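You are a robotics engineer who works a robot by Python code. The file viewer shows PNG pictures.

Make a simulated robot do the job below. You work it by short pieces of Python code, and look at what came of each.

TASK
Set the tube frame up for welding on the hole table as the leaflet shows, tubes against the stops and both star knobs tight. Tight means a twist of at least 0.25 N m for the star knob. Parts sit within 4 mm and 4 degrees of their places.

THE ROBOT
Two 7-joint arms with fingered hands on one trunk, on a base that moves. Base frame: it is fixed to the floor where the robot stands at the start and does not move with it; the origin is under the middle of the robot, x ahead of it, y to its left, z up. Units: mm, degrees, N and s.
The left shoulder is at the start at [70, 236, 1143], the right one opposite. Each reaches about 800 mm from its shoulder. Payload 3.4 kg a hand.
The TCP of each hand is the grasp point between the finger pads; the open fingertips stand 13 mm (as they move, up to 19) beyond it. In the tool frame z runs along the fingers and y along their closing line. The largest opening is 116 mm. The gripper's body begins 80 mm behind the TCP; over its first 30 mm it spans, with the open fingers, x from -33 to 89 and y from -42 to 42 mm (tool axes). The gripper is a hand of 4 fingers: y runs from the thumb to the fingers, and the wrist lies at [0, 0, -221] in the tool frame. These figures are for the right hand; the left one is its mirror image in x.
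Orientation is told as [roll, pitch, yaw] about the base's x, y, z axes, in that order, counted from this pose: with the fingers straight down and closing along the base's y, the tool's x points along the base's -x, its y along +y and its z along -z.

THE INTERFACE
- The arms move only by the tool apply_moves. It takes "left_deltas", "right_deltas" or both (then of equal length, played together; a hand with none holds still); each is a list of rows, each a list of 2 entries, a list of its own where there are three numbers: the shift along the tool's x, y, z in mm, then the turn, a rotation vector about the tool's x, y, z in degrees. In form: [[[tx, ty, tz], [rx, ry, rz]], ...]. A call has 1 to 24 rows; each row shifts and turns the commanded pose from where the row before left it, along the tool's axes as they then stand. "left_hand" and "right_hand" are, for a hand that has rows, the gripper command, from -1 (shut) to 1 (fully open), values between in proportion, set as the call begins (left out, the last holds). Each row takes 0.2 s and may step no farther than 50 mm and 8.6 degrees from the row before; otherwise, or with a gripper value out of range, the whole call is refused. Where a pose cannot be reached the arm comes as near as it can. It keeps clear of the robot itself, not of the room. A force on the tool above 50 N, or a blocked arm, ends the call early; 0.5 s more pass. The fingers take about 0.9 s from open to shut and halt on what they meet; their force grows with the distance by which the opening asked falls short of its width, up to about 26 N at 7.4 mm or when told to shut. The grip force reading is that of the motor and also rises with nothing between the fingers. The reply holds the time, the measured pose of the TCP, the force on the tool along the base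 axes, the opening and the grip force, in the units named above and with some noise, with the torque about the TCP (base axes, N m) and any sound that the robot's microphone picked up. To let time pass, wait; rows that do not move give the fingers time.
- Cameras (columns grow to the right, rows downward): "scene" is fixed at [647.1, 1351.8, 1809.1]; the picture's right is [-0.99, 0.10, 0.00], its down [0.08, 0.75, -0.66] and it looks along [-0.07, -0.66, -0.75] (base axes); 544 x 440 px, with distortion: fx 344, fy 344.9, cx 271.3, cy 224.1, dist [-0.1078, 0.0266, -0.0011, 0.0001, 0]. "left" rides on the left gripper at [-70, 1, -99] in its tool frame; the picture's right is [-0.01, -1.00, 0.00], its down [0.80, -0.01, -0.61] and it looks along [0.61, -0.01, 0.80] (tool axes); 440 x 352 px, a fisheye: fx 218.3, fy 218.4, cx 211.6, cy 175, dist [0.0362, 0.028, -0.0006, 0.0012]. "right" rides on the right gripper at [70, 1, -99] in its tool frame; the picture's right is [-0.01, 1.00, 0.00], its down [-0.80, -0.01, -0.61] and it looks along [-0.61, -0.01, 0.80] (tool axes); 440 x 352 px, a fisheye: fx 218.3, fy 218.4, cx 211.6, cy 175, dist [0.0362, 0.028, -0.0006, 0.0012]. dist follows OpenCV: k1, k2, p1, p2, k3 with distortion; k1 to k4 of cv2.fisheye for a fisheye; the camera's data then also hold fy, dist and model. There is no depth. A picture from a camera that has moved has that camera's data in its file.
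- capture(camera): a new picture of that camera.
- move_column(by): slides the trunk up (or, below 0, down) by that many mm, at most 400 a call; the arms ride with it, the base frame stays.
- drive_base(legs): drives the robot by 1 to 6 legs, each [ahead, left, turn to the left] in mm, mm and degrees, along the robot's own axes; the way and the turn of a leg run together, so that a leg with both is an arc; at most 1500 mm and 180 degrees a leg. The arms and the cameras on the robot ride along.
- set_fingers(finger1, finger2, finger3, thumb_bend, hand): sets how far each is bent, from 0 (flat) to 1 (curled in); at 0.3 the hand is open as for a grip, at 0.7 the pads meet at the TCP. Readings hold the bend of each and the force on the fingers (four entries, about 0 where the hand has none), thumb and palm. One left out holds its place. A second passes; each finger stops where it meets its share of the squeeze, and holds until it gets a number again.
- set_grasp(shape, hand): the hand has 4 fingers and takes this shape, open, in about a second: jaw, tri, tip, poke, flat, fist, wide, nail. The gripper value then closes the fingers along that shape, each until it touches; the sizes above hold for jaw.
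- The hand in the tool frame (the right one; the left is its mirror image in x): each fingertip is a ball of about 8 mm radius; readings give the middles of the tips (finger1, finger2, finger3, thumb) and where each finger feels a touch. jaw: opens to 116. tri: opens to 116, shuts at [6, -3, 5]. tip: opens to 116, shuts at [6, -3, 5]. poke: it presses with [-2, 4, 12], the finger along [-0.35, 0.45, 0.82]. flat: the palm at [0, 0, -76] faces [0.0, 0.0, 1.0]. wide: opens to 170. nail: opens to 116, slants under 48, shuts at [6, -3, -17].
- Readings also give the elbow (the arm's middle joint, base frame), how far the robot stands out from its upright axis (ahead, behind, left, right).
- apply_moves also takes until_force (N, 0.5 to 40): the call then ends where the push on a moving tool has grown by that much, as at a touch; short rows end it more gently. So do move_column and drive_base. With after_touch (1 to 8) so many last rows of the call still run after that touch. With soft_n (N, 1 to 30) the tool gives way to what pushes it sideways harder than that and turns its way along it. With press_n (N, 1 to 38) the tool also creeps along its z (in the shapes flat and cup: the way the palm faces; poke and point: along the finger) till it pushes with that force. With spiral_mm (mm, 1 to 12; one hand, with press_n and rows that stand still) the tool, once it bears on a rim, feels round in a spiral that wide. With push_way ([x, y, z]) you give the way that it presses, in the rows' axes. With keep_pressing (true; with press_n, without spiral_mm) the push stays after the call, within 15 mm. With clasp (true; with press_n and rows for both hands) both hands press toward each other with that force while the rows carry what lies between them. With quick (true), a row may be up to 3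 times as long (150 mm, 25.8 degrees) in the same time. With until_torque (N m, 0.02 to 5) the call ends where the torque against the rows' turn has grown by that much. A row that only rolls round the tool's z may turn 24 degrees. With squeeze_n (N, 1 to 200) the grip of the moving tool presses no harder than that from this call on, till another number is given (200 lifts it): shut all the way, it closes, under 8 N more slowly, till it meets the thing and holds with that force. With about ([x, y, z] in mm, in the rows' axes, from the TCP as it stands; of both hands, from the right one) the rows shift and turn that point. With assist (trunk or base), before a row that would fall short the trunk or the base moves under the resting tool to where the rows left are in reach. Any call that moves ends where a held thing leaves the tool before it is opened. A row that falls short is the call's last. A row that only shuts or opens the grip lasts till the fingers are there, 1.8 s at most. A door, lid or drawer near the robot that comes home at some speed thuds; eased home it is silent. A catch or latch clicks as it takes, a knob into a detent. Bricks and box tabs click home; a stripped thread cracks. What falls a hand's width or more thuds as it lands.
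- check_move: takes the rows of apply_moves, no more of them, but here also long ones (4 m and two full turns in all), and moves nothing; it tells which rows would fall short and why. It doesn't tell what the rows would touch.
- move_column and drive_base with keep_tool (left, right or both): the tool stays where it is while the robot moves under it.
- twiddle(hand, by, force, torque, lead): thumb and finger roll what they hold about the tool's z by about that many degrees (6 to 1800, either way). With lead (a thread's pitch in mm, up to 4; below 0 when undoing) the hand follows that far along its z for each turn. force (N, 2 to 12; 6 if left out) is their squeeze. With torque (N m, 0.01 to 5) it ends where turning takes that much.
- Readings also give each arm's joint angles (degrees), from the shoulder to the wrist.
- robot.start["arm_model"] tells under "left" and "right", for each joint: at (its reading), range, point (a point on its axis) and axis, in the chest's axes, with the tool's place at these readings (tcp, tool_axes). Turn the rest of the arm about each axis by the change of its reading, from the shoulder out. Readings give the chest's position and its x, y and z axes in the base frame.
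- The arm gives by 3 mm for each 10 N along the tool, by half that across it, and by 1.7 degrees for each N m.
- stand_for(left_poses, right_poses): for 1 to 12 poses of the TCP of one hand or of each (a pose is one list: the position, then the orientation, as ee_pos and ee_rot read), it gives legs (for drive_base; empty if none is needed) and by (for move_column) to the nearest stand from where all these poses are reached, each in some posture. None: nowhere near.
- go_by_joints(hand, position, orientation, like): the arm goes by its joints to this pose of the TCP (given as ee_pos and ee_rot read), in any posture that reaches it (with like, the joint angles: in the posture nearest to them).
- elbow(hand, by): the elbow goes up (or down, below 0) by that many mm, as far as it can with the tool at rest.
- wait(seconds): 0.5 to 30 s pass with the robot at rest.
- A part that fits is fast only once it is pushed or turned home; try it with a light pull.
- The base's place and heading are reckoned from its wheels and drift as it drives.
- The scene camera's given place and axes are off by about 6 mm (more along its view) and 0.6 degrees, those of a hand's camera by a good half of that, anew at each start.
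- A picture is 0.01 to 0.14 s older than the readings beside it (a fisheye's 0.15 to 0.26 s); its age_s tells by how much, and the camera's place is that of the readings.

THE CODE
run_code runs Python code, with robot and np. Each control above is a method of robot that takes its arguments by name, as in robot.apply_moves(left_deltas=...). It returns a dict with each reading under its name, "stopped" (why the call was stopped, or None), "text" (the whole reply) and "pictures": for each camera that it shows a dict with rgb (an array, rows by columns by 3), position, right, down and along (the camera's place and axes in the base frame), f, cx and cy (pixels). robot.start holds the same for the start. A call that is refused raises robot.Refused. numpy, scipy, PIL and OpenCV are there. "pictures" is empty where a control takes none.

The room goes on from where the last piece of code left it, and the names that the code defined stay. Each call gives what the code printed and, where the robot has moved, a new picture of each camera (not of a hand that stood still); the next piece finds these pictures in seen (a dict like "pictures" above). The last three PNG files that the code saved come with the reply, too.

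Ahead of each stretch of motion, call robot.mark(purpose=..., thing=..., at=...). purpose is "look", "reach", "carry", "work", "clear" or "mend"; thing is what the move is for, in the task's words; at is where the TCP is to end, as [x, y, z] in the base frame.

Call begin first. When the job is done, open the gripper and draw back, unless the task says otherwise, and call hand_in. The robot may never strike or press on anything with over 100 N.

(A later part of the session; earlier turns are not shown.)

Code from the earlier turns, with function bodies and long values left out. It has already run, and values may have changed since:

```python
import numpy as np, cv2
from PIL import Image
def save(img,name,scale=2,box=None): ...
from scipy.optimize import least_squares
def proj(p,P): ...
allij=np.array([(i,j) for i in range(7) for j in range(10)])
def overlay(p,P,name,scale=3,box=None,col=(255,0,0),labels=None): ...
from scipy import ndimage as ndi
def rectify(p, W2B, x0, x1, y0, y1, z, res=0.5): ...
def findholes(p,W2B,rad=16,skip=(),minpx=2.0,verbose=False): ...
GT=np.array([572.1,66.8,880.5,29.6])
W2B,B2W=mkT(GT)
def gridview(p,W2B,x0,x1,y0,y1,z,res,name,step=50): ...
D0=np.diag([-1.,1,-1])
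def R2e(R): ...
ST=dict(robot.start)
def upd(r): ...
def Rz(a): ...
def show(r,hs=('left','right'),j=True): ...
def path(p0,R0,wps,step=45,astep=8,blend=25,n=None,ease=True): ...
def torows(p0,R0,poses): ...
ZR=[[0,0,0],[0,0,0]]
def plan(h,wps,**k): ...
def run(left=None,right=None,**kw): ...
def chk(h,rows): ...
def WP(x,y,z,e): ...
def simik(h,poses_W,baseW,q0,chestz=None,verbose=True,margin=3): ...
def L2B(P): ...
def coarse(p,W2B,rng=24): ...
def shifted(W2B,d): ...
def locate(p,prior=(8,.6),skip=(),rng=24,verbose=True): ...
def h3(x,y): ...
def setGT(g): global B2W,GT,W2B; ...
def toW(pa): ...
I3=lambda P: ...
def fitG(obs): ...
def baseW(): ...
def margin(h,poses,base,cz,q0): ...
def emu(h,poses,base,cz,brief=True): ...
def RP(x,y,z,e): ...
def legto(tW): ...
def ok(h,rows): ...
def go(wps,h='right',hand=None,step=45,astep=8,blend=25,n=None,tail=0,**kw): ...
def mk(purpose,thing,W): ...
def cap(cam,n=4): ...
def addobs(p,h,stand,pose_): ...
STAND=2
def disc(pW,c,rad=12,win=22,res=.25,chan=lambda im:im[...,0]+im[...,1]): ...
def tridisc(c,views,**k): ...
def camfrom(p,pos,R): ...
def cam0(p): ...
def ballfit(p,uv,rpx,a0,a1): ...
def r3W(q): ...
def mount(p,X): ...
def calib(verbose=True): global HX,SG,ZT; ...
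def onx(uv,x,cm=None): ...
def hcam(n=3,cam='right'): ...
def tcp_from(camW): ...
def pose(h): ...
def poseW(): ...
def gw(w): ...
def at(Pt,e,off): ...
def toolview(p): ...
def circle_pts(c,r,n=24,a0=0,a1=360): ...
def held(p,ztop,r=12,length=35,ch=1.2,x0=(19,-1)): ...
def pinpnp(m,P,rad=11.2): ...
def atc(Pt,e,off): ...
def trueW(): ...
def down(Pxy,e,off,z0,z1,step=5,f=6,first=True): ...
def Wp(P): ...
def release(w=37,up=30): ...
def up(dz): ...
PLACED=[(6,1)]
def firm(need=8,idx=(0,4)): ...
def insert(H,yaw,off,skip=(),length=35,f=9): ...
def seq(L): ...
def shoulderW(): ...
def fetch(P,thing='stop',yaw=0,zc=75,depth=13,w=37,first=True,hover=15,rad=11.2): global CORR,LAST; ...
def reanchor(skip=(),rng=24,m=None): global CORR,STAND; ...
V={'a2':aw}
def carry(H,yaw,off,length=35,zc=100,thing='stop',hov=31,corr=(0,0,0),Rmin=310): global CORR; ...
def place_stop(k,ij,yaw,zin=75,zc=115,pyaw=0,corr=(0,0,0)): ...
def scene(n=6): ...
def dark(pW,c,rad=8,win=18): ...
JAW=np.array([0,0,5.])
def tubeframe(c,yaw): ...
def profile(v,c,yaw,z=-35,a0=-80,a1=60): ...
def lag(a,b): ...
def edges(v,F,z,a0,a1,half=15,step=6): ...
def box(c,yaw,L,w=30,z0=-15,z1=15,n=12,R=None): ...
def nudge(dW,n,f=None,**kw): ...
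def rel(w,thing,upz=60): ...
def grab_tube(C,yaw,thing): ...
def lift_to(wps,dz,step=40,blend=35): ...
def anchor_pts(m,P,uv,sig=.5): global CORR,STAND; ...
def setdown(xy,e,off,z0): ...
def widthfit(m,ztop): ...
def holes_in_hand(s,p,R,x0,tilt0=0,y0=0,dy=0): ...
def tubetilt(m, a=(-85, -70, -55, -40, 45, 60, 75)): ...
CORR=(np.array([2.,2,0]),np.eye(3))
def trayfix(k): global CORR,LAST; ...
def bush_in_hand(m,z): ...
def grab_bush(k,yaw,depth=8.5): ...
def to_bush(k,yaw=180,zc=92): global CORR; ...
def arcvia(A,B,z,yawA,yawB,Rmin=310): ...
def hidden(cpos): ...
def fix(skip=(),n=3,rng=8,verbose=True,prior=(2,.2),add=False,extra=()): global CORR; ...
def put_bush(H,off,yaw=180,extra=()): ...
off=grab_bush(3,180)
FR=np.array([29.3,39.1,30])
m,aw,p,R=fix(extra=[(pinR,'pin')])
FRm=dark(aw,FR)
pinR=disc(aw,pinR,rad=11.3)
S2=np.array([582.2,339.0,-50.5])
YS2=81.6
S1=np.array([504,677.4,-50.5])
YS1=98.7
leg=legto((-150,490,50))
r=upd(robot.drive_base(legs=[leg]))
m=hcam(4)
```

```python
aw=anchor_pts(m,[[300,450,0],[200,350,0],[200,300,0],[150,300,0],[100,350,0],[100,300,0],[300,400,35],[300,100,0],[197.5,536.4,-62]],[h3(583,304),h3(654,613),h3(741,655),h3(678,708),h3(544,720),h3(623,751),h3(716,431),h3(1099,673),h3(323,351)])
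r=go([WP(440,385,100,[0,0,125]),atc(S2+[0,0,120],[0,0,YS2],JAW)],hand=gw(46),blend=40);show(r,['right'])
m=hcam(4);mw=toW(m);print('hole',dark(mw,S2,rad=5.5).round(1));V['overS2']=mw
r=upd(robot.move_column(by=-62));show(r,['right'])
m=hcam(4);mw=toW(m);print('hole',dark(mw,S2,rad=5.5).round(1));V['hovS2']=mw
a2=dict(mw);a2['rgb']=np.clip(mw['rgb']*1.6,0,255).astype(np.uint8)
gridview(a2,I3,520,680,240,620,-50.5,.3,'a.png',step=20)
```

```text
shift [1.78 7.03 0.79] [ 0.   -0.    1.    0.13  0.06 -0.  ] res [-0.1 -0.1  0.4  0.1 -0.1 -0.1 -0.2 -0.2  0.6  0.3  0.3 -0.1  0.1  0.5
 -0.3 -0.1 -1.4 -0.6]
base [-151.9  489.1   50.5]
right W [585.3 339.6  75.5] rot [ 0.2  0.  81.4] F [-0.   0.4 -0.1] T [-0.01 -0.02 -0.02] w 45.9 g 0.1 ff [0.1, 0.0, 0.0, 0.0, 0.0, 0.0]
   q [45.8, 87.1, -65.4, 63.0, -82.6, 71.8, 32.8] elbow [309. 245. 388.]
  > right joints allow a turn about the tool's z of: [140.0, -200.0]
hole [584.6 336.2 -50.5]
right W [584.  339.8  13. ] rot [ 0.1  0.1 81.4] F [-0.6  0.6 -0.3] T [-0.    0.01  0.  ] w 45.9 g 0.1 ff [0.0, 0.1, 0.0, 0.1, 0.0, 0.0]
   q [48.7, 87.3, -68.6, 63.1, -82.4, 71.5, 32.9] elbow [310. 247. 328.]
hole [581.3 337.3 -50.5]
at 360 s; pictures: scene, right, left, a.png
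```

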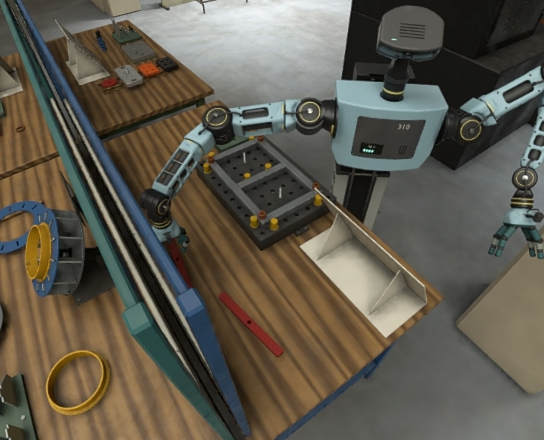

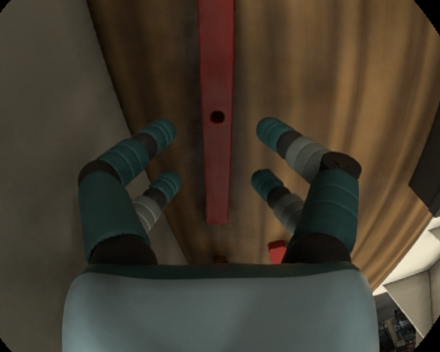

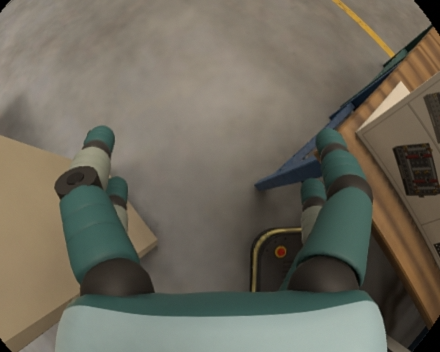

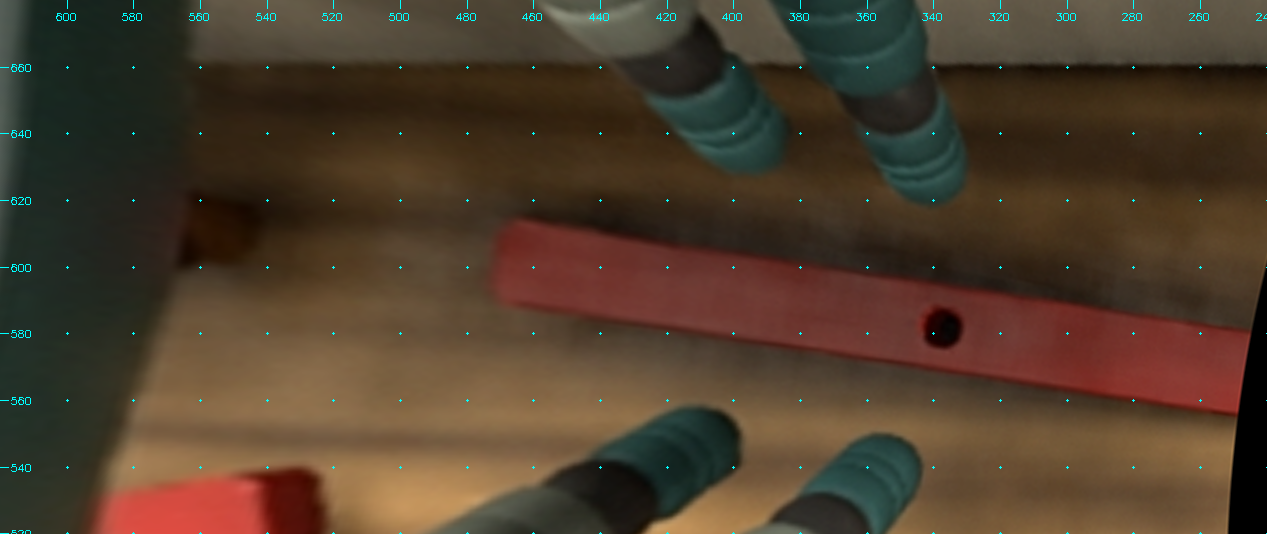

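```python
def grab_strap(Sx,yaw,mw):
    global CORR
    seen_=dark(mw,Sx,rad=5.8);CORR=(Sx-seen_,np.eye(3));e=[0,0,yaw]
    r=go([atc(Sx+[0,0,25],e,JAW),atc(Sx+[0,0,2],e,JAW)],step=22,blend=10)
    if r['stopped']: show(r,['right']);raise RuntimeError('stopped')
    r=run(right=[[[0,0,2],[0,0,0]]]*5,until_force=3);print(r['stopped'],ST['right_force'],trueW()[0].round(1))
    r=run(right=[ZR]*4,right_hand=-1);firm(idx=(0,1,2,4));show(r,['right'],j=False)
    m=hcam(4);p,R=trueW();z=p[2]-Sx[2];v=toolview(m);o=dark(v,(0,0,z),rad=5.8);print('hole in tool',o.round(1),'tips',ST['right_fingertips'])
    return o,m
oS,mS=grab_strap(S2,81.3,mw)
a2=toolview(mS);a2['rgb']=np.clip(a2['rgb']*1.6,0,255).astype(np.uint8);overlay(a2,circle_pts(oS,6),'a.png',6,(130,90,310,230))
```

```text
stopped in row 5 (right hand): the force on the tool changed by as much as was asked; the commanded pose now lies on the row's line, as far along as the tool got [-1.1, 0.0, -0.1] [581.6 337.6 -49.9]
right W [582.4 336.1 -50.2] rot [ 0.2  0.  81.5] F [ 0.7 -0.2  0.3] T [0.04 0.03 0.03] w 23.1 g 25.7 ff [23.1, 25.3, 22.7, 0.0, 24.8, 0.0]
  > right joints allow a turn about the tool's z of: [140.0, -200.0]
hole in tool [-0.4  0.5  0.3] tips [[18.3, 18.1, 3.4], [-18.7, 18.8, 3.8], [-18.8, -17.3, 4.7], [17.8, -16.8, 4.5]]
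at 365 s; pictures: scene, right, a.png
```

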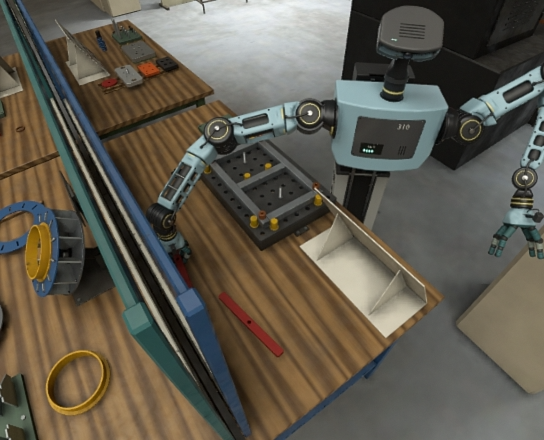

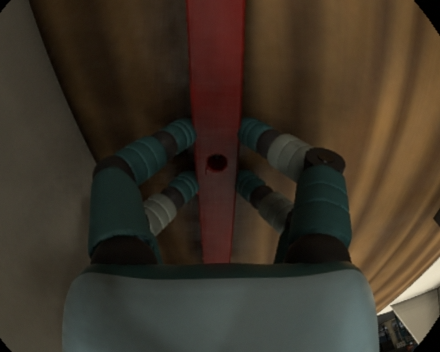

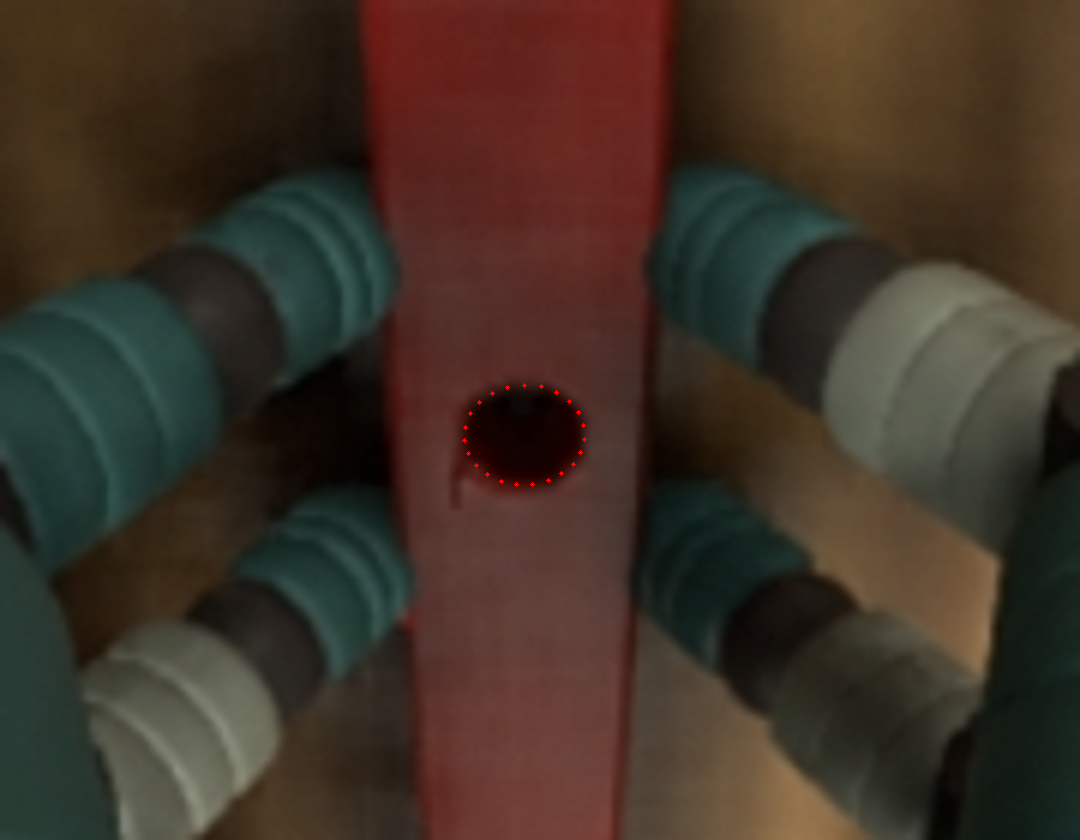

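```python
mk('carry','strap',[150,100,45]);CORR=(np.zeros(3),np.eye(3))
lift_to([WP(480,338,85,[0,0,100]),WP(348,332,92,[0,0,179])],105,step=36)
m=hcam(3);print(dark(toolview(m),(0,0,.3),rad=5.8).round(1),ST['right_fingertips'],ST['right_touch'])
```

```text
right W [344.8 332.8  92.9] rot [ -0.2   0.2 179.2] F [-0.1  1.1 -6.8] T [-0.04  0.   -0.01] w 23.0 g 25.9 ff [23.2, 23.0, 22.5, 0.0, 23.7, 0.0]
   q [56.2, 136.4, -80.6, 134.8, -82.6, 62.5, -40.4] elbow [145. 143. 449.]
  > right joints allow a turn about the tool's z of: [220.0, -130.0]
[0.3 0.2 0.3] [[18.3, 18.1, 3.4], [-18.7, 18.8, 3.8], [-18.8, -17.3, 4.7], [17.8, -16.8, 4.5]] [[19.5, 12.9, 4.3], [-18.9, 12.9, 3.8], [-18.7, -13.4, 4.5], [18.1, -12.8, 4.4]]
at 369 s; pictures: scene, right
```

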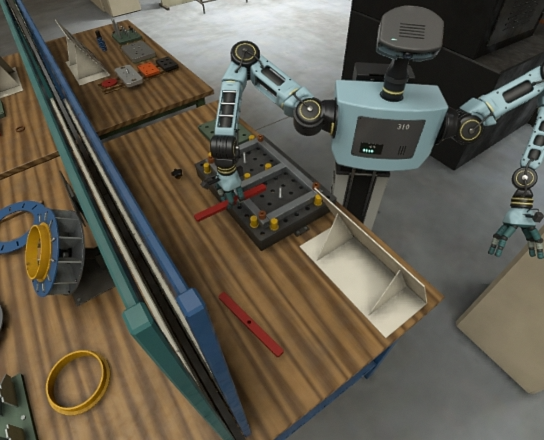

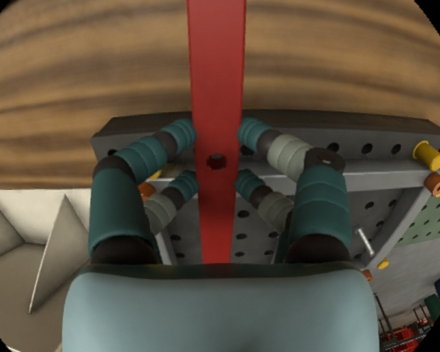

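```python
r=upd(robot.drive_base(legs=[[-305,0,0]]));show(r,['right'])
m=hcam(4);mw=toW(m)
b=coarse(m,W2B,24);print(b)
overlay(mw,np.vstack([np.c_[allij*50.,np.zeros(70)]]),'a.png',3,labels=[f'{i}{j}' for i,j in allij])
print(dark(toolview(m),(0,0,.3),rad=5.8).round(1))
```

```text
right W [142.7  87.8  92.4] rot [ -0.4   0.3 179. ] F [-0.5 -0.5 -7.9] T [ 0.   -0.04  0.01] w 22.8 g 25.8 ff [23.8, 23.0, 22.6, 0.1, 23.9, 0.0]
   q [56.2, 136.1, -80.5, 134.6, -82.6, 62.6, -40.2] elbow [-56. -98. 448.]
(np.float64(6.275945233068118), -6, -13)
[0.4 0.1 0.3]
at 371 s; pictures: scene, right, left, a.png
```

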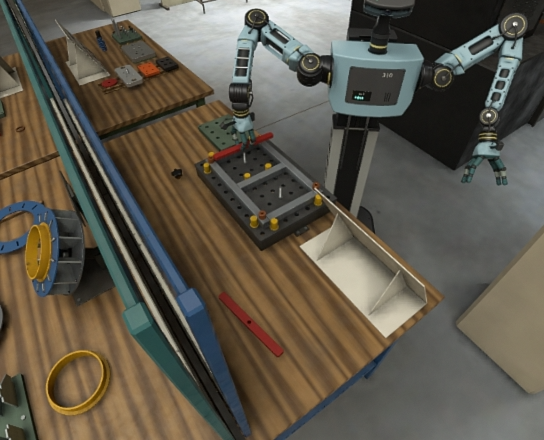

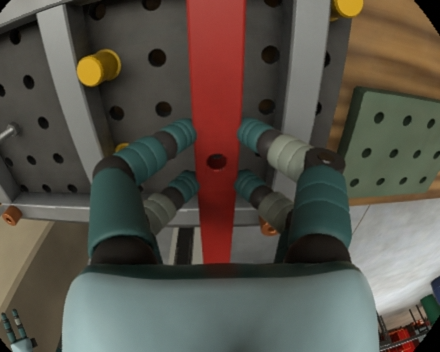

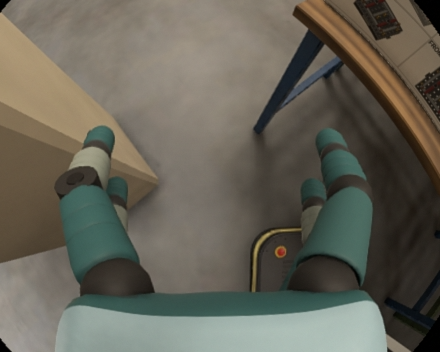

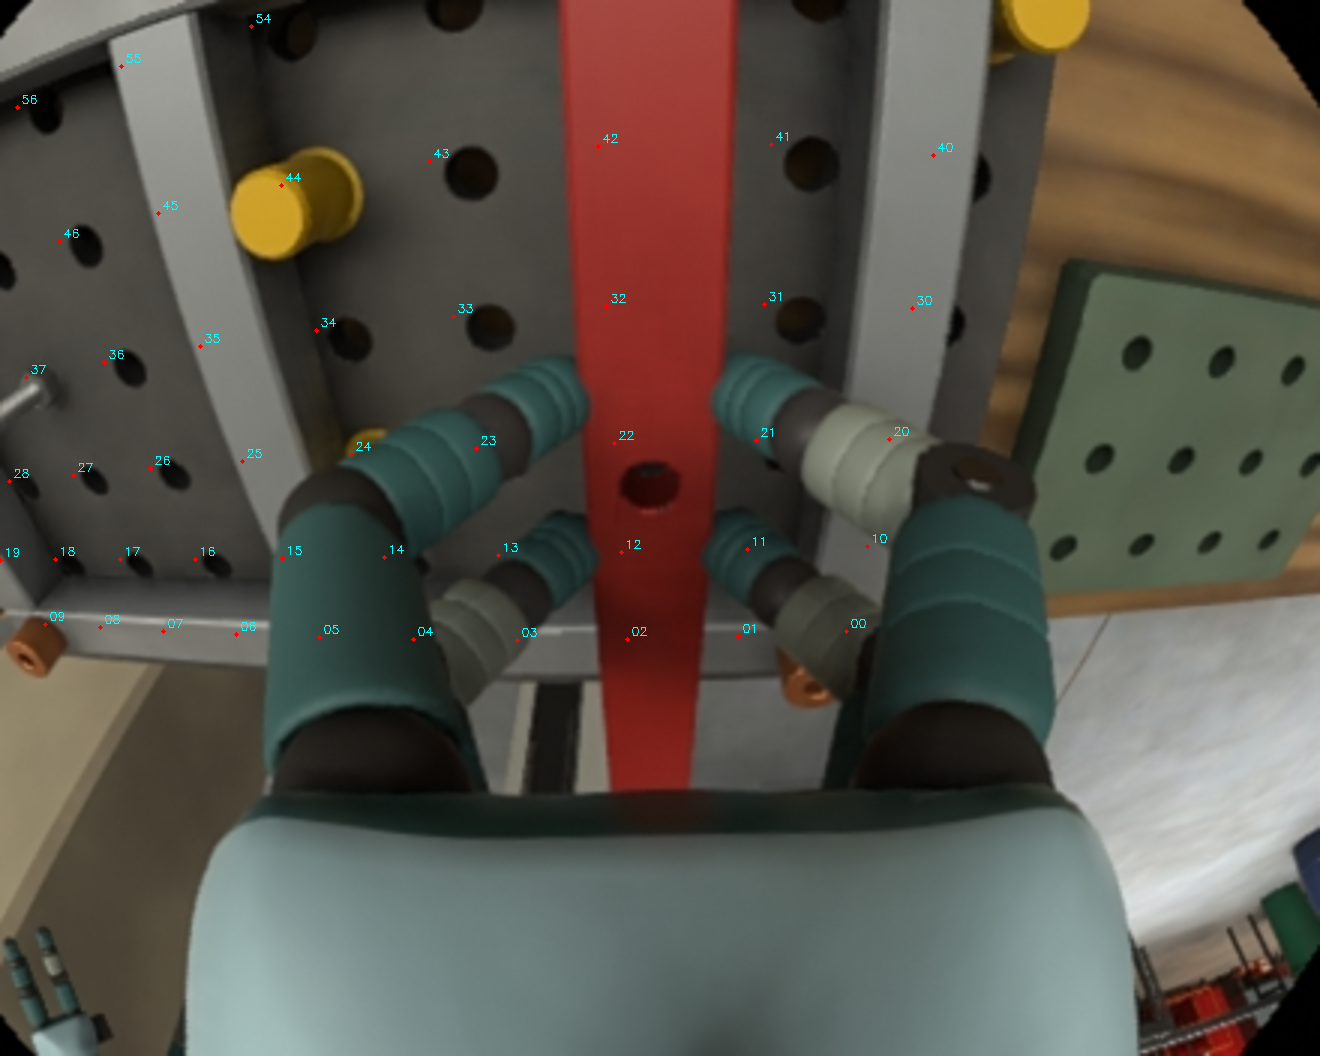

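```python
aw=anchor_pts(m,[[200,150,0],[200,50,0],[150,150,0],[150,50,0],[150,200,0],[200,300,0],[150,300,0],[100,300,0],[100,350,0],[131.4,-121,-40],[75.7,-121,-40],[75.7,-177,-40]],[h3(471,173),h3(811,164),h3(490,327),h3(800,320),h3(350,339),h3(85,245),h3(130,368),h3(175,476),h3(94,481),h3(1137,353),h3(1100,459),h3(1181,461)])
def redges(v,F,z,a0,a1,half=12.5,step=8):
    im=v['rgb'].astype(float);g=(im[...,0]-im[...,1])/(im.sum(2)+15);pts=[]
    for a in np.arange(a0,a1,step):
        o=[]
        for sgn in(-1,1):
            s=sgn*np.arange(half-4,half+4,.05);val=0
            for da in(-2,-1,0,1,2):
                q=proj(v,F(np.c_[np.full(len(s),a+da),s,np.full(len(s),z)]));val=val+ndi.map_coordinates(g,[q[:,1],q[:,0]],order=1)
            o.append(s[np.argmax(-np.gradient(ndi.gaussian_filter1d(val,6)))])
        pts.append((a,(o[0]+o[1])/2,o[1]-o[0]))
    pts=np.array(pts);ff=lambda k:least_squares(lambda q:q[0]+q[1]*pts[:,0]-pts[:,k],[0 if k==1 else 25,0],loss='cauchy',f_scale=.2).x
    a,b=ff(1),ff(2);return round(a[0],2),round(np.degrees(a[1]),2),round(b[0],2),round(b[1],4)
print('grip',redges(toolview(mS),I3,.3,-90,80),'now',redges(toolview(m),I3,.3,-90,80),'hover',redges(V['hovS2'],tubeframe(S2,81.3),-50.5,-80,110),redges(V['overS2'],tubeframe(S2,81.3),-50.5,-80,110))
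oS=np.array([-.7,.1,1.]);e=[0,0,180]
r=go([atc([150,100,77],e,oS)],step=12);show(r,['right'])
m,aw,p,R=fix(extra=[([200,200,35],'pin')]);print((p+R@oS).round(1))
```

```text
shift [  0.79 -11.59  -0.29] [ 0.   -0.   -0.46  0.28 -0.    0.  ] res [-0.1 -0.   0.3  0.1  0.1  0.3  0.2  0.5 -0.2  0.2  0.2 -0.  -0.2  0.
 -0.3 -0.3  0.  -0.2 -0.2 -0.1 -0.2 -0.5  0.  -0.4]
base [-347.7  255.2   50.4]
grip (np.float64(0.12), np.float64(0.26), np.float64(26.48), np.float64(-0.002)) now (np.float64(0.23), np.float64(0.3), np.float64(25.52), np.float64(0.0114)) hover (np.float64(0.06), np.float64(0.0), np.float64(26.72), np.float64(0.0012)) (np.float64(-2.7), np.float64(-0.16), np.float64(26.59), np.float64(-0.0017))
right W [150.9 101.1  77.4] rot [  0.3  -0.4 179.9] F [ 0.  -0.1 -7.7] T [ 0.06  0.06 -0.01] w 22.8 g 26.5 ff [23.7, 22.9, 22.8, 0.1, 23.9, 0.0]
   q [54.9, 133.6, -82.1, 133.3, -84.5, 61.1, -39.6] elbow [-38. -84. 443.]
  > right joints allow a turn about the tool's z of: [210.0, -130.0]
marks 7 1 rms 0.18 true [148.3  97.   79.1] [  0.33  -0.29 179.98] corr [-2.5 -4.1  1.7]
[147.6  96.9  78.1]
at 372 s; pictures: scene, right, left
```

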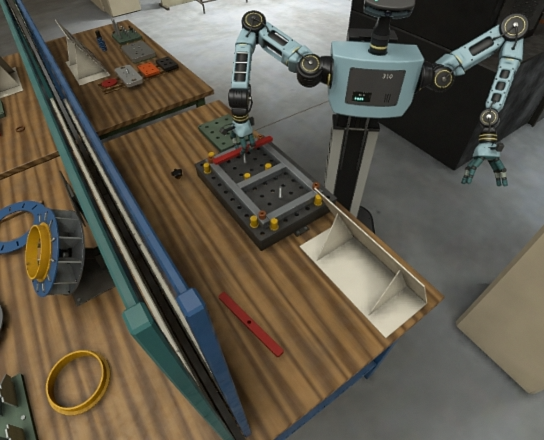

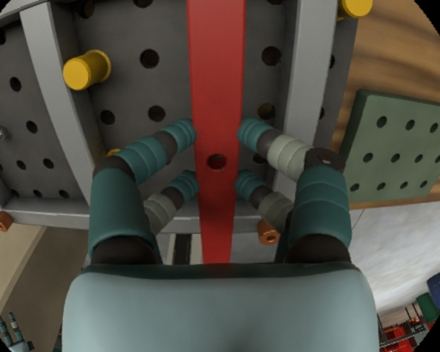

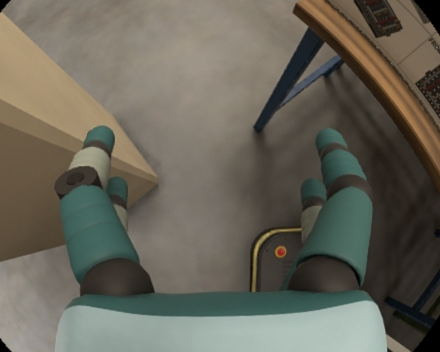

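```python
oB=np.array([-.4,.1,16.5]);e=[0,-1.8,180.25]
r=go([atc([150,100,60.5],e,oB)],step=4)
m,aw,p,R=fix(extra=[([200,200,35],'pin')]);print((p+R@oB).round(1))
r=down([150,100],e,oB,59.5,27,step=3.5,f=5);show(r,['right'],j=False)
m,aw,p,R=fix(extra=[([200,200,35],'pin')]);print((p+R@oB).round(1))
save(m['rgb'],'a.png',6,(130,90,310,230))
```

```text
marks 7 1 rms 0.14 true [151.9 101.   75.9] [ 1.300e-01 -1.440e+00 -1.795e+02] corr [-1.7 -4.5  0.9]
[151.1 100.9  59.4]
right W [152.6 104.4  44.6] rot [ -0.3  -1.8 180. ] F [-0.2 -1.6 -4.5] T [-0.05 -0.22  0.02] w 23.2 g 26.1 ff [25.9, 22.9, 22.5, 0.0, 25.3, 0.0]
  > right joints allow a turn about the tool's z of: [210.0, -130.0]
marks 6 1 rms 0.11 true [150.1 100.4  46.9] [-1.6000e-01 -1.6700e+00 -1.7995e+02] corr [-2.5 -4.   2.3]
[149.2 100.4  30.4]
at 376 s; pictures: scene, right, a.png
```

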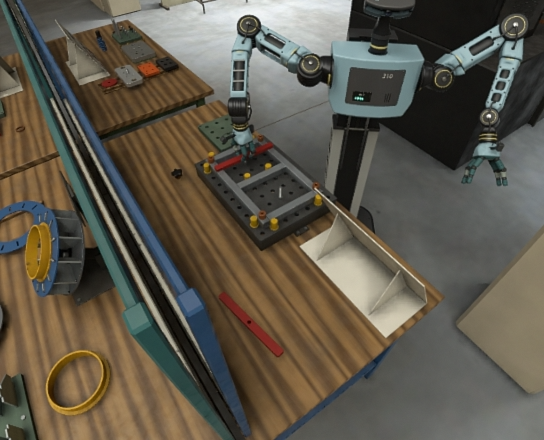

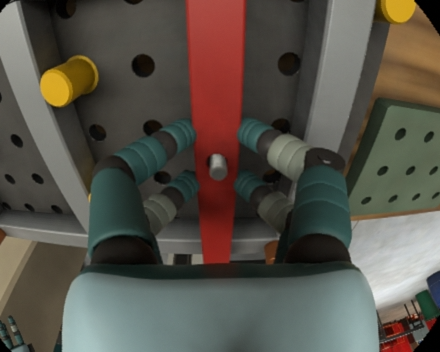

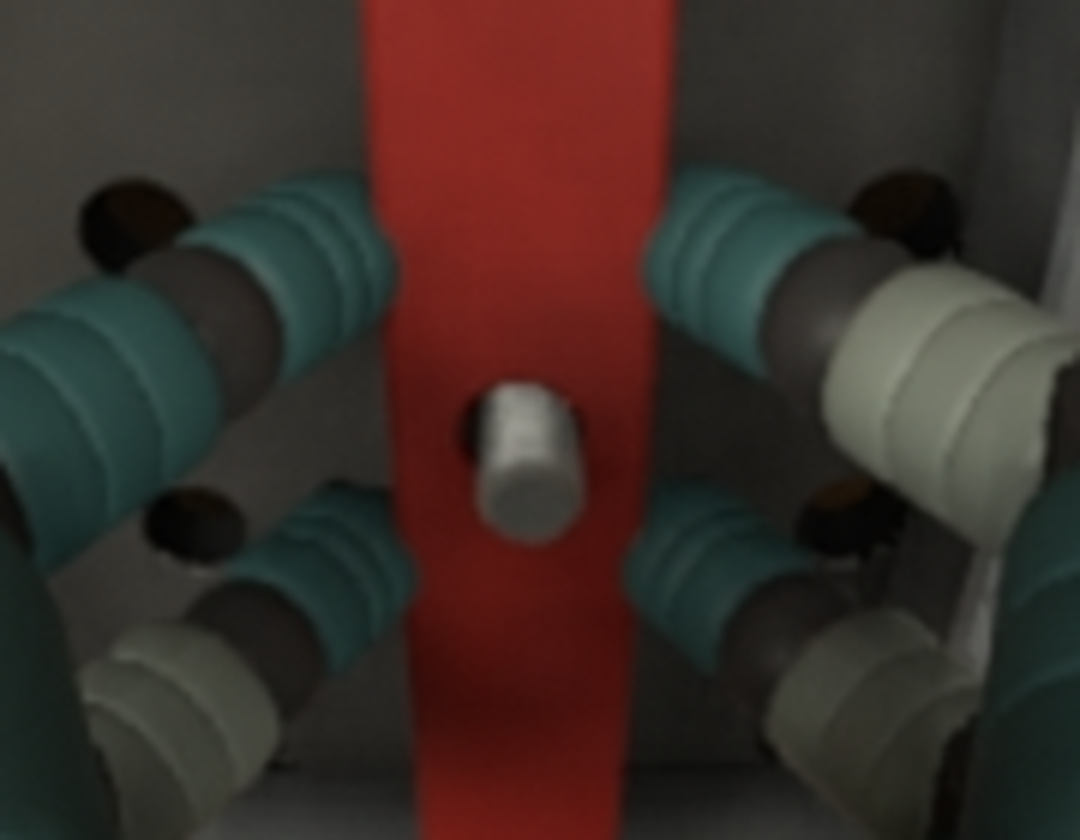

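```python
nudge([0,0,-1],2,f=4)
rel(44,'strap',50)
mk('reach','strap',S1);CORR=(np.array([-2.5,-4,1.5]),np.eye(3))
r=go([up(48),WP(290,400,92,[0,0,YS1])],blend=25);show(r,['right'])
m,aw,p,R=fix();V['afterS2']=aw
s=scene(8);print('strap by scene',redges(s,tubeframe([150,100],0),44.5,-120,125,step=12))
gridview(s,I3,-30,320,-30,480,44.5,.42,'b.png',step=25)
r=upd(robot.drive_base(legs=[[305,0,0]]));show(r,['right']);print(baseW())
m=hcam(4);mw=toW(m)
KN=np.array([[504,677.4,-50.5],[197.5,536.4,-62],[525,544.5,-50.5],[484.2,811.4,-50.5],[613,575.2,-35]])
overlay(mw,KN,'a.png',3,labels=list('abcdefg'))
```

```text
stopped in row 2 (right hand): the force on the tool changed by as much as was asked; the commanded pose now lies on the row's line, as far along as the tool got F [ 0.3 -1.5 -6.9] T [-0.02 -0.16  0.02] p [150.1 100.4  46.9]
right W [289.8 401.9  91.8] rot [ 0.3  0.3 98.6] F [-0.5  0.3 -0.3] T [0.01 0.03 0.01] w 44.5 g 0.0 ff [0.1, 0.0, 0.0, 0.0, 0.1, 0.0]
   q [61.1, 58.3, -54.3, 80.4, -106.3, 97.8, 58.1] elbow [146. 134. 281.]
  > right joints allow a turn about the tool's z of: [110.0, -230.0]
marks 6 0 rms 0.09 true [286.7 396.2  91.3] [ 0.48  0.36 99.18] corr [-3.2 -5.7 -0.5]
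strap by scene (np.float64(-1.92), np.float64(-0.88), np.float64(24.05), np.float64(0.008))
right W [489.3 644.1  91.5] rot [ 0.2  0.3 98.7] F [-0.2  0.2  0. ] T [ 0.    0.   -0.01] w 44.5 g 0.2 ff [0.0, 0.0, 0.1, 0.0, 0.0, 0.0]
   q [61.1, 58.4, -54.4, 80.5, -106.3, 97.7, 58.1] elbow [344. 374. 283.]
[-146.03037725  497.28903462   50.35564801]
at 385 s; pictures: scene, right, left, b.png, a.png
```

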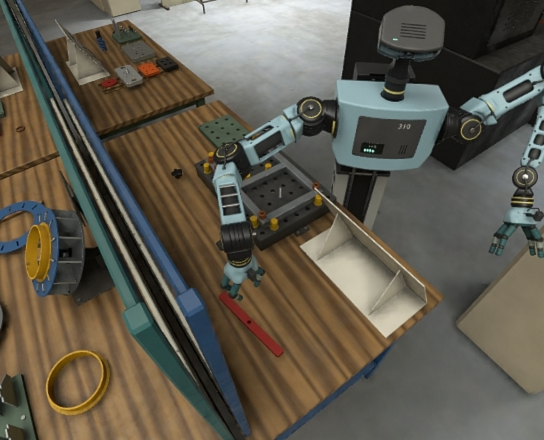

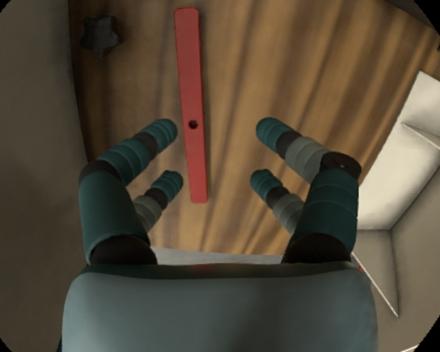

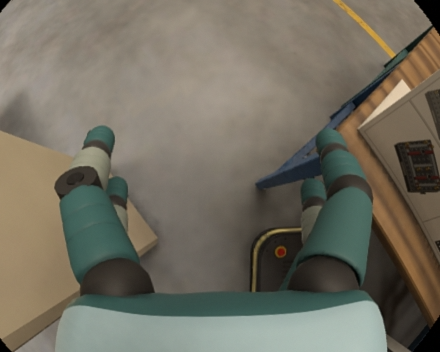

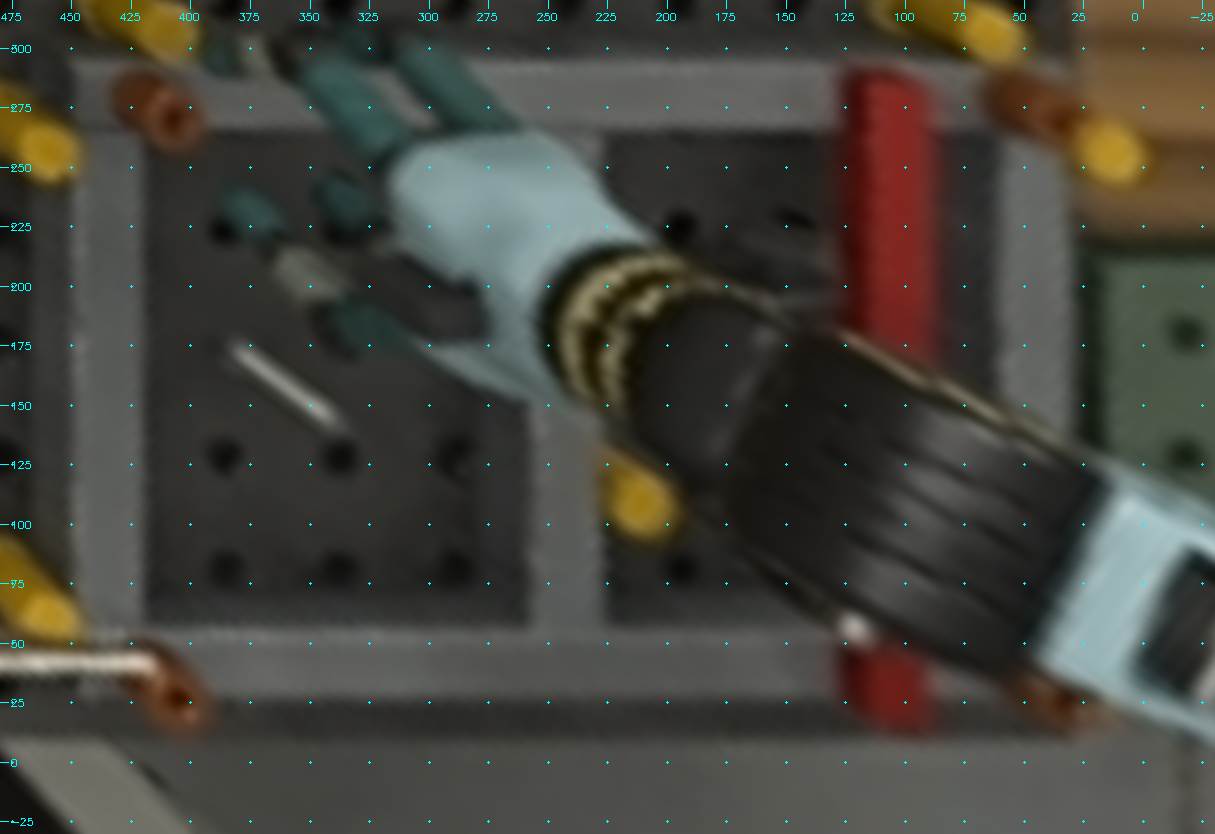

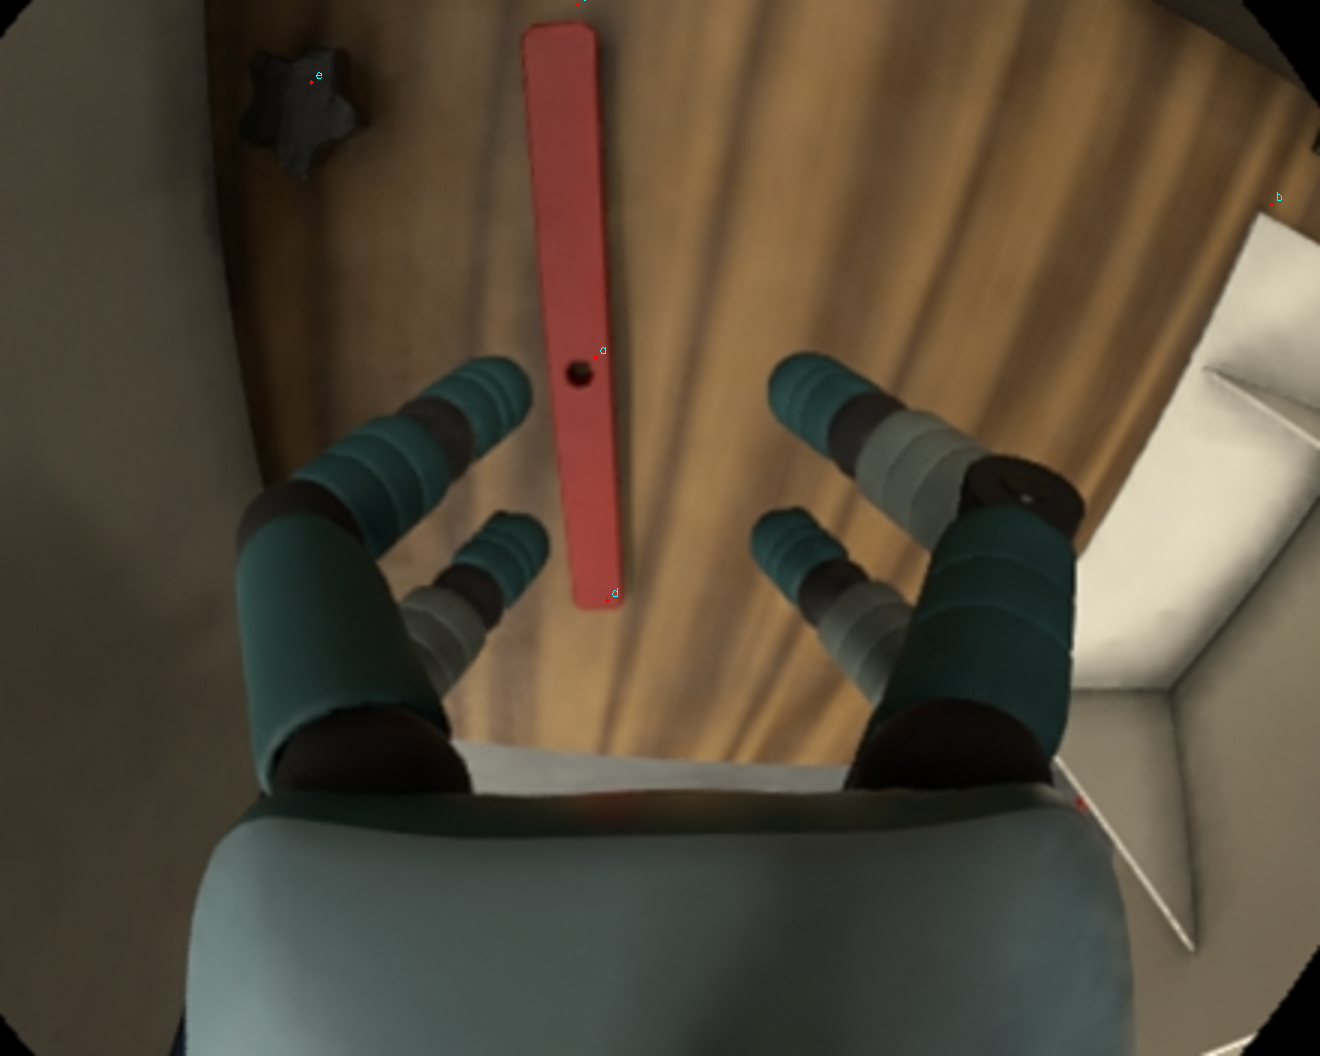

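```python
aw=anchor_pts(m,[[504,677.4,-50.5],[197.5,536.4,-62],[525,544.5,-50.5],[484.2,811.4,-50.5]],[h3(579.5,373.5),h3(1259,212),h3(557,24),h3(599,608)]);V['B3']=aw
r=go([atc(S1+[0,0,90],[0,0,YS1],JAW),atc(S1+[0,0,50],[0,0,YS1],JAW)],blend=25)
m=hcam(4);mw=toW(m);hh=dark(mw,S1,rad=5.8);E=redges(mw,tubeframe(hh,YS1),-50.5,-80,110);print(hh.round(1),E)
oS,mS=grab_strap(S1,YS1+E[1],mw)
print(redges(toolview(mS),I3,oS[2],-90,80))
mk('carry','strap',[150,350,45]);CORR=(np.zeros(3),np.eye(3))
lift_to([WP(470,620,85,[0,0,115]),WP(420,520,94,[0,0,179])],105,step=36)
m=hcam(3);print(dark(toolview(m),oS,rad=5.8).round(1),ST['right_touch'],redges(toolview(m),I3,oS[2],-90,80))
```

```text
shift [5.07 8.98 0.32] [ 0.    0.   -0.06  0.04  0.01 -0.  ] res [ 0.3 -0.3  0.  -0.2  0.1  0.2 -0.5  0.4]
base [-152.2  493.    50. ]
[503.3 676.1 -50.5] (np.float64(0.3), np.float64(0.18), np.float64(26.42), np.float64(0.0015))
stopped in row 5 (right hand): the force on the tool changed by as much as was asked; the commanded pose now lies on the row's line, as far along as the tool got [0.2, -0.5, 0.3] [503.7 677.2 -50.5]
right W [501.5 675.5 -50.3] rot [ 0.2 -0.2 98.9] F [ 1.5  1.2 -0.6] T [0.14 0.03 0.01] w 23.1 g 25.8 ff [23.5, 24.3, 23.6, 0.0, 24.9, 0.0]
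  > right joints allow a turn about the tool's z of: [130.0, -220.0]
hole in tool [-0.3 -0.5  0.2] tips [[18.8, 17.0, 4.6], [-18.6, 17.7, 4.1], [-18.9, -18.2, 3.3], [17.7, -18.1, 4.3]]
(np.float64(-0.26), np.float64(0.06), np.float64(26.39), np.float64(0.0005))
right W [419.4 520.6  93.5] rot [-1.000e-01  6.000e-01  1.789e+02] F [ 0.1 -0.3 -8. ] T [-0.02 -0.03 -0.01] w 23.1 g 26.2 ff [23.5, 23.8, 23.1, 0.0, 24.1, 0.0]
   q [49.6, 90.2, -55.2, 112.5, -92.5, 84.6, -16.4] elbow [298. 237. 345.]
  > right joints allow a turn about the tool's z of: [180.0, -150.0]
[-1.5 -0.4  0.2] [[19.7, 12.8, 3.7], [-19.0, 13.0, 4.3], [-18.9, -13.3, 4.4], [17.9, -13.8, 3.9]] (np.float64(-0.21), np.float64(0.23), np.float64(25.33), np.float64(0.0103))
at 396 s; pictures: scene, right
```

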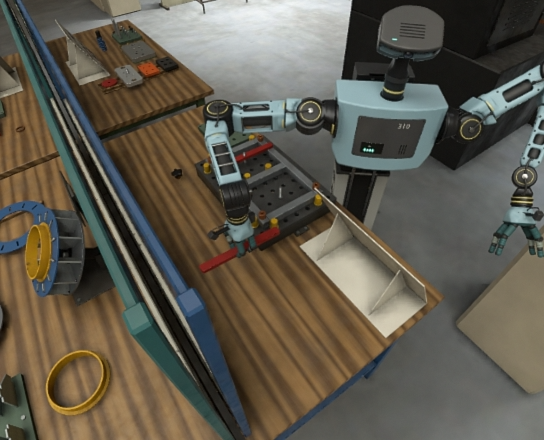

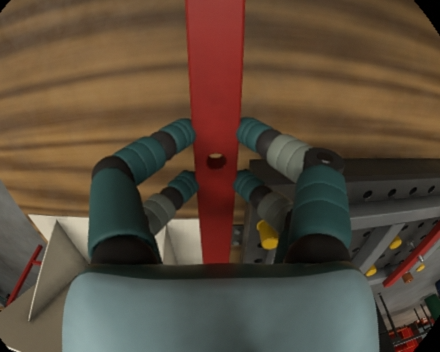

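```python
r=upd(robot.drive_base(legs=[[-290,0,0]]));show(r,['right'])
def reanchor2(pins=()):
    global CORR,STAND
    m=hcam(3);b=coarse(m,W2B,24);CORR=(np.array([-b[1],-b[2],0.]),np.eye(3));print(b)
    m,aw,p,R=fix(prior=(6,.5),extra=[(c,'pin') for c in pins])
    p0,R0=poseW();dy=R2e(CORR[1]@D0)[2];g=GT.copy();g[3]-=dy
    pb=W2B(p0);g[:2]=(pb-Rz(g[3])@p)[:2];setGT(g);STAND+=1;CORR=(np.array([0,0,CORR[0][2]]),np.eye(3));print('base',baseW().round(1),(poseW()[0]-p).round(1))
    return m,aw
m,aw=reanchor2()
overlay(aw,np.c_[allij*50.,np.zeros(70)],'a.png',2.5)
Image.fromarray(np.hstack([np.clip(rectify(toolview(x),I3,-100,85,-22,22,.2,.17)*1.5,0,255).astype(np.uint8) for x in(mS,m)])).save('b.png')
```

```text
right W [232.2 292.3  93.2] rot [1.000e-01 5.000e-01 1.783e+02] F [ 0.6  0.  -7.3] T [-0.01  0.01 -0.01] w 23.3 g 25.9 ff [23.3, 24.0, 23.4, 0.0, 23.7, 0.0]
   q [49.6, 90.2, -55.3, 112.6, -92.5, 84.6, -16.1] elbow [111.  14. 343.]
(np.float64(5.817225355328685), -9, -7)
marks 9 0 rms 0.19 true [238.1 298.3  91.5] [1.2000e-01 3.9000e-01 1.7885e+02] corr [ 5.8  6.  -1.7]
base [-329.9  270.3   50.4] [-0.   0.   1.7]
at 398 s; pictures: scene, right, left, a.png, b.png
```

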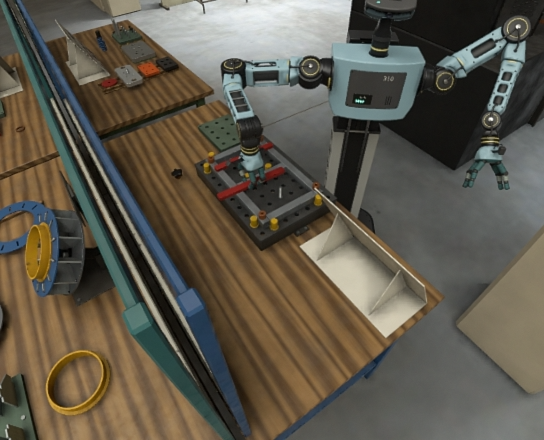

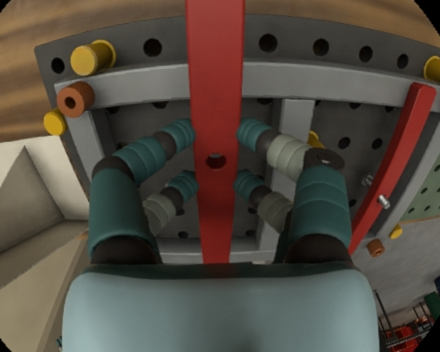

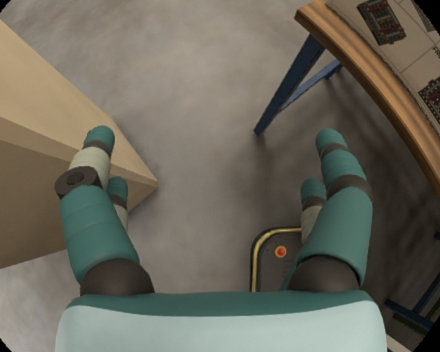

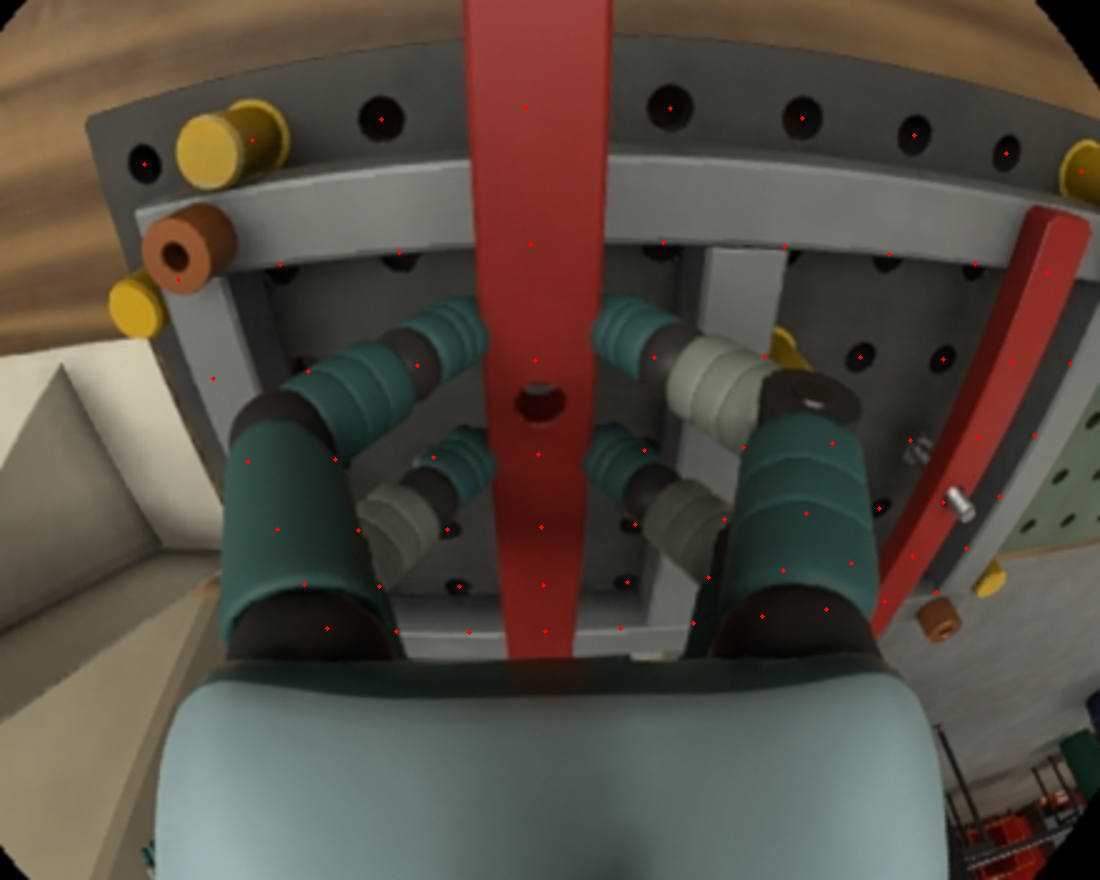

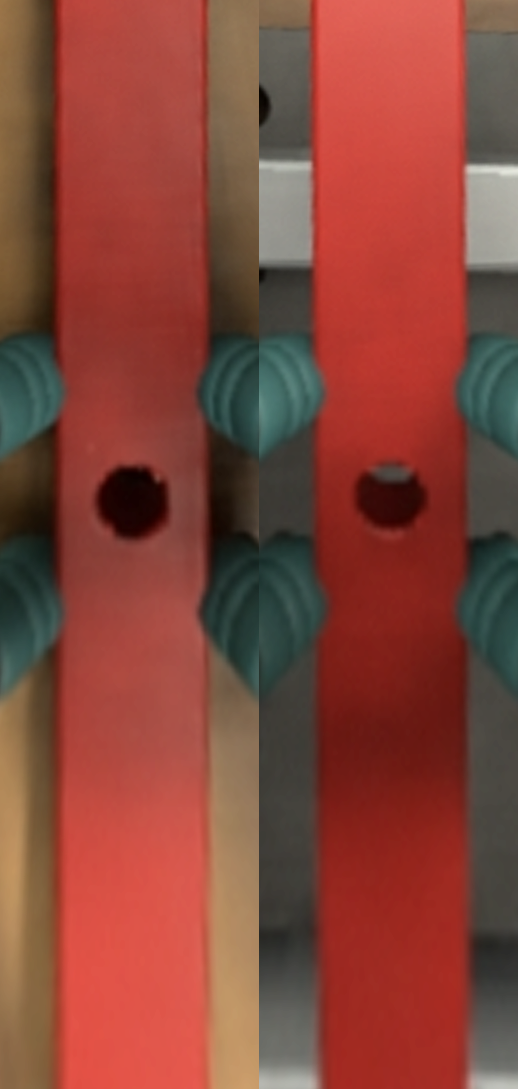

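```python
oB=np.array([-.7,-.3,16.]);e=[0,0,180.1]
r=go([atc([152,349,74],e,oB),atc([150,350,62],e,oB)],blend=10,step=30)
m,aw,p,R=fix();d=p+R@oB-[150,350,62];print(d.round(1))
if np.hypot(*d[:2])>1.5:
    r=go([atc([150,350,60.5],e,oB)],step=4);m,aw,p,R=fix();print((p+R@oB).round(1))
r=down([150,350],e,oB,59.5,26,step=3.5,f=6.5);show(r,['right'],j=False)
m,aw,p,R=fix();print((p+R@oB).round(1))
save(m['rgb'],'a.png',6,(130,90,310,230))
```

```text
marks 5 0 rms 0.06 true [151.3 349.2  81. ] [-1.7000e-01 -1.9000e-01 -1.7988e+02] corr [-1.2 -1.6  1.6]
[ 0.5 -0.5  3. ]
STOPPED: stopped in row 11 (right hand): the force on the tool changed by as much as was asked; the commanded pose now lies on the row's line, as far along as the tool got
right W [150.1 351.3  43.9] rot [ 1.000e-01  0.000e+00 -1.797e+02] F [-0.  -0.4 -5.9] T [-0.02  0.12  0.04] w 22.9 g 26.1 ff [21.7, 26.2, 25.1, 0.0, 22.3, 0.0]
  > right joints allow a turn about the tool's z of: [170.0, -170.0]
  > stopped in row 11 (right hand): the force on the tool changed by as much as was asked; the commanded pose now lies on the row's line, as far along as the tool got
marks 4 0 rms 0.06 true [148.4 349.6  44.8] [ 1.1000e-01 -0.0000e+00 -1.7982e+02] corr [-1.7 -1.7  0.9]
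[147.7 349.8  28.8]
at 403 s; pictures: scene, right, a.png
```

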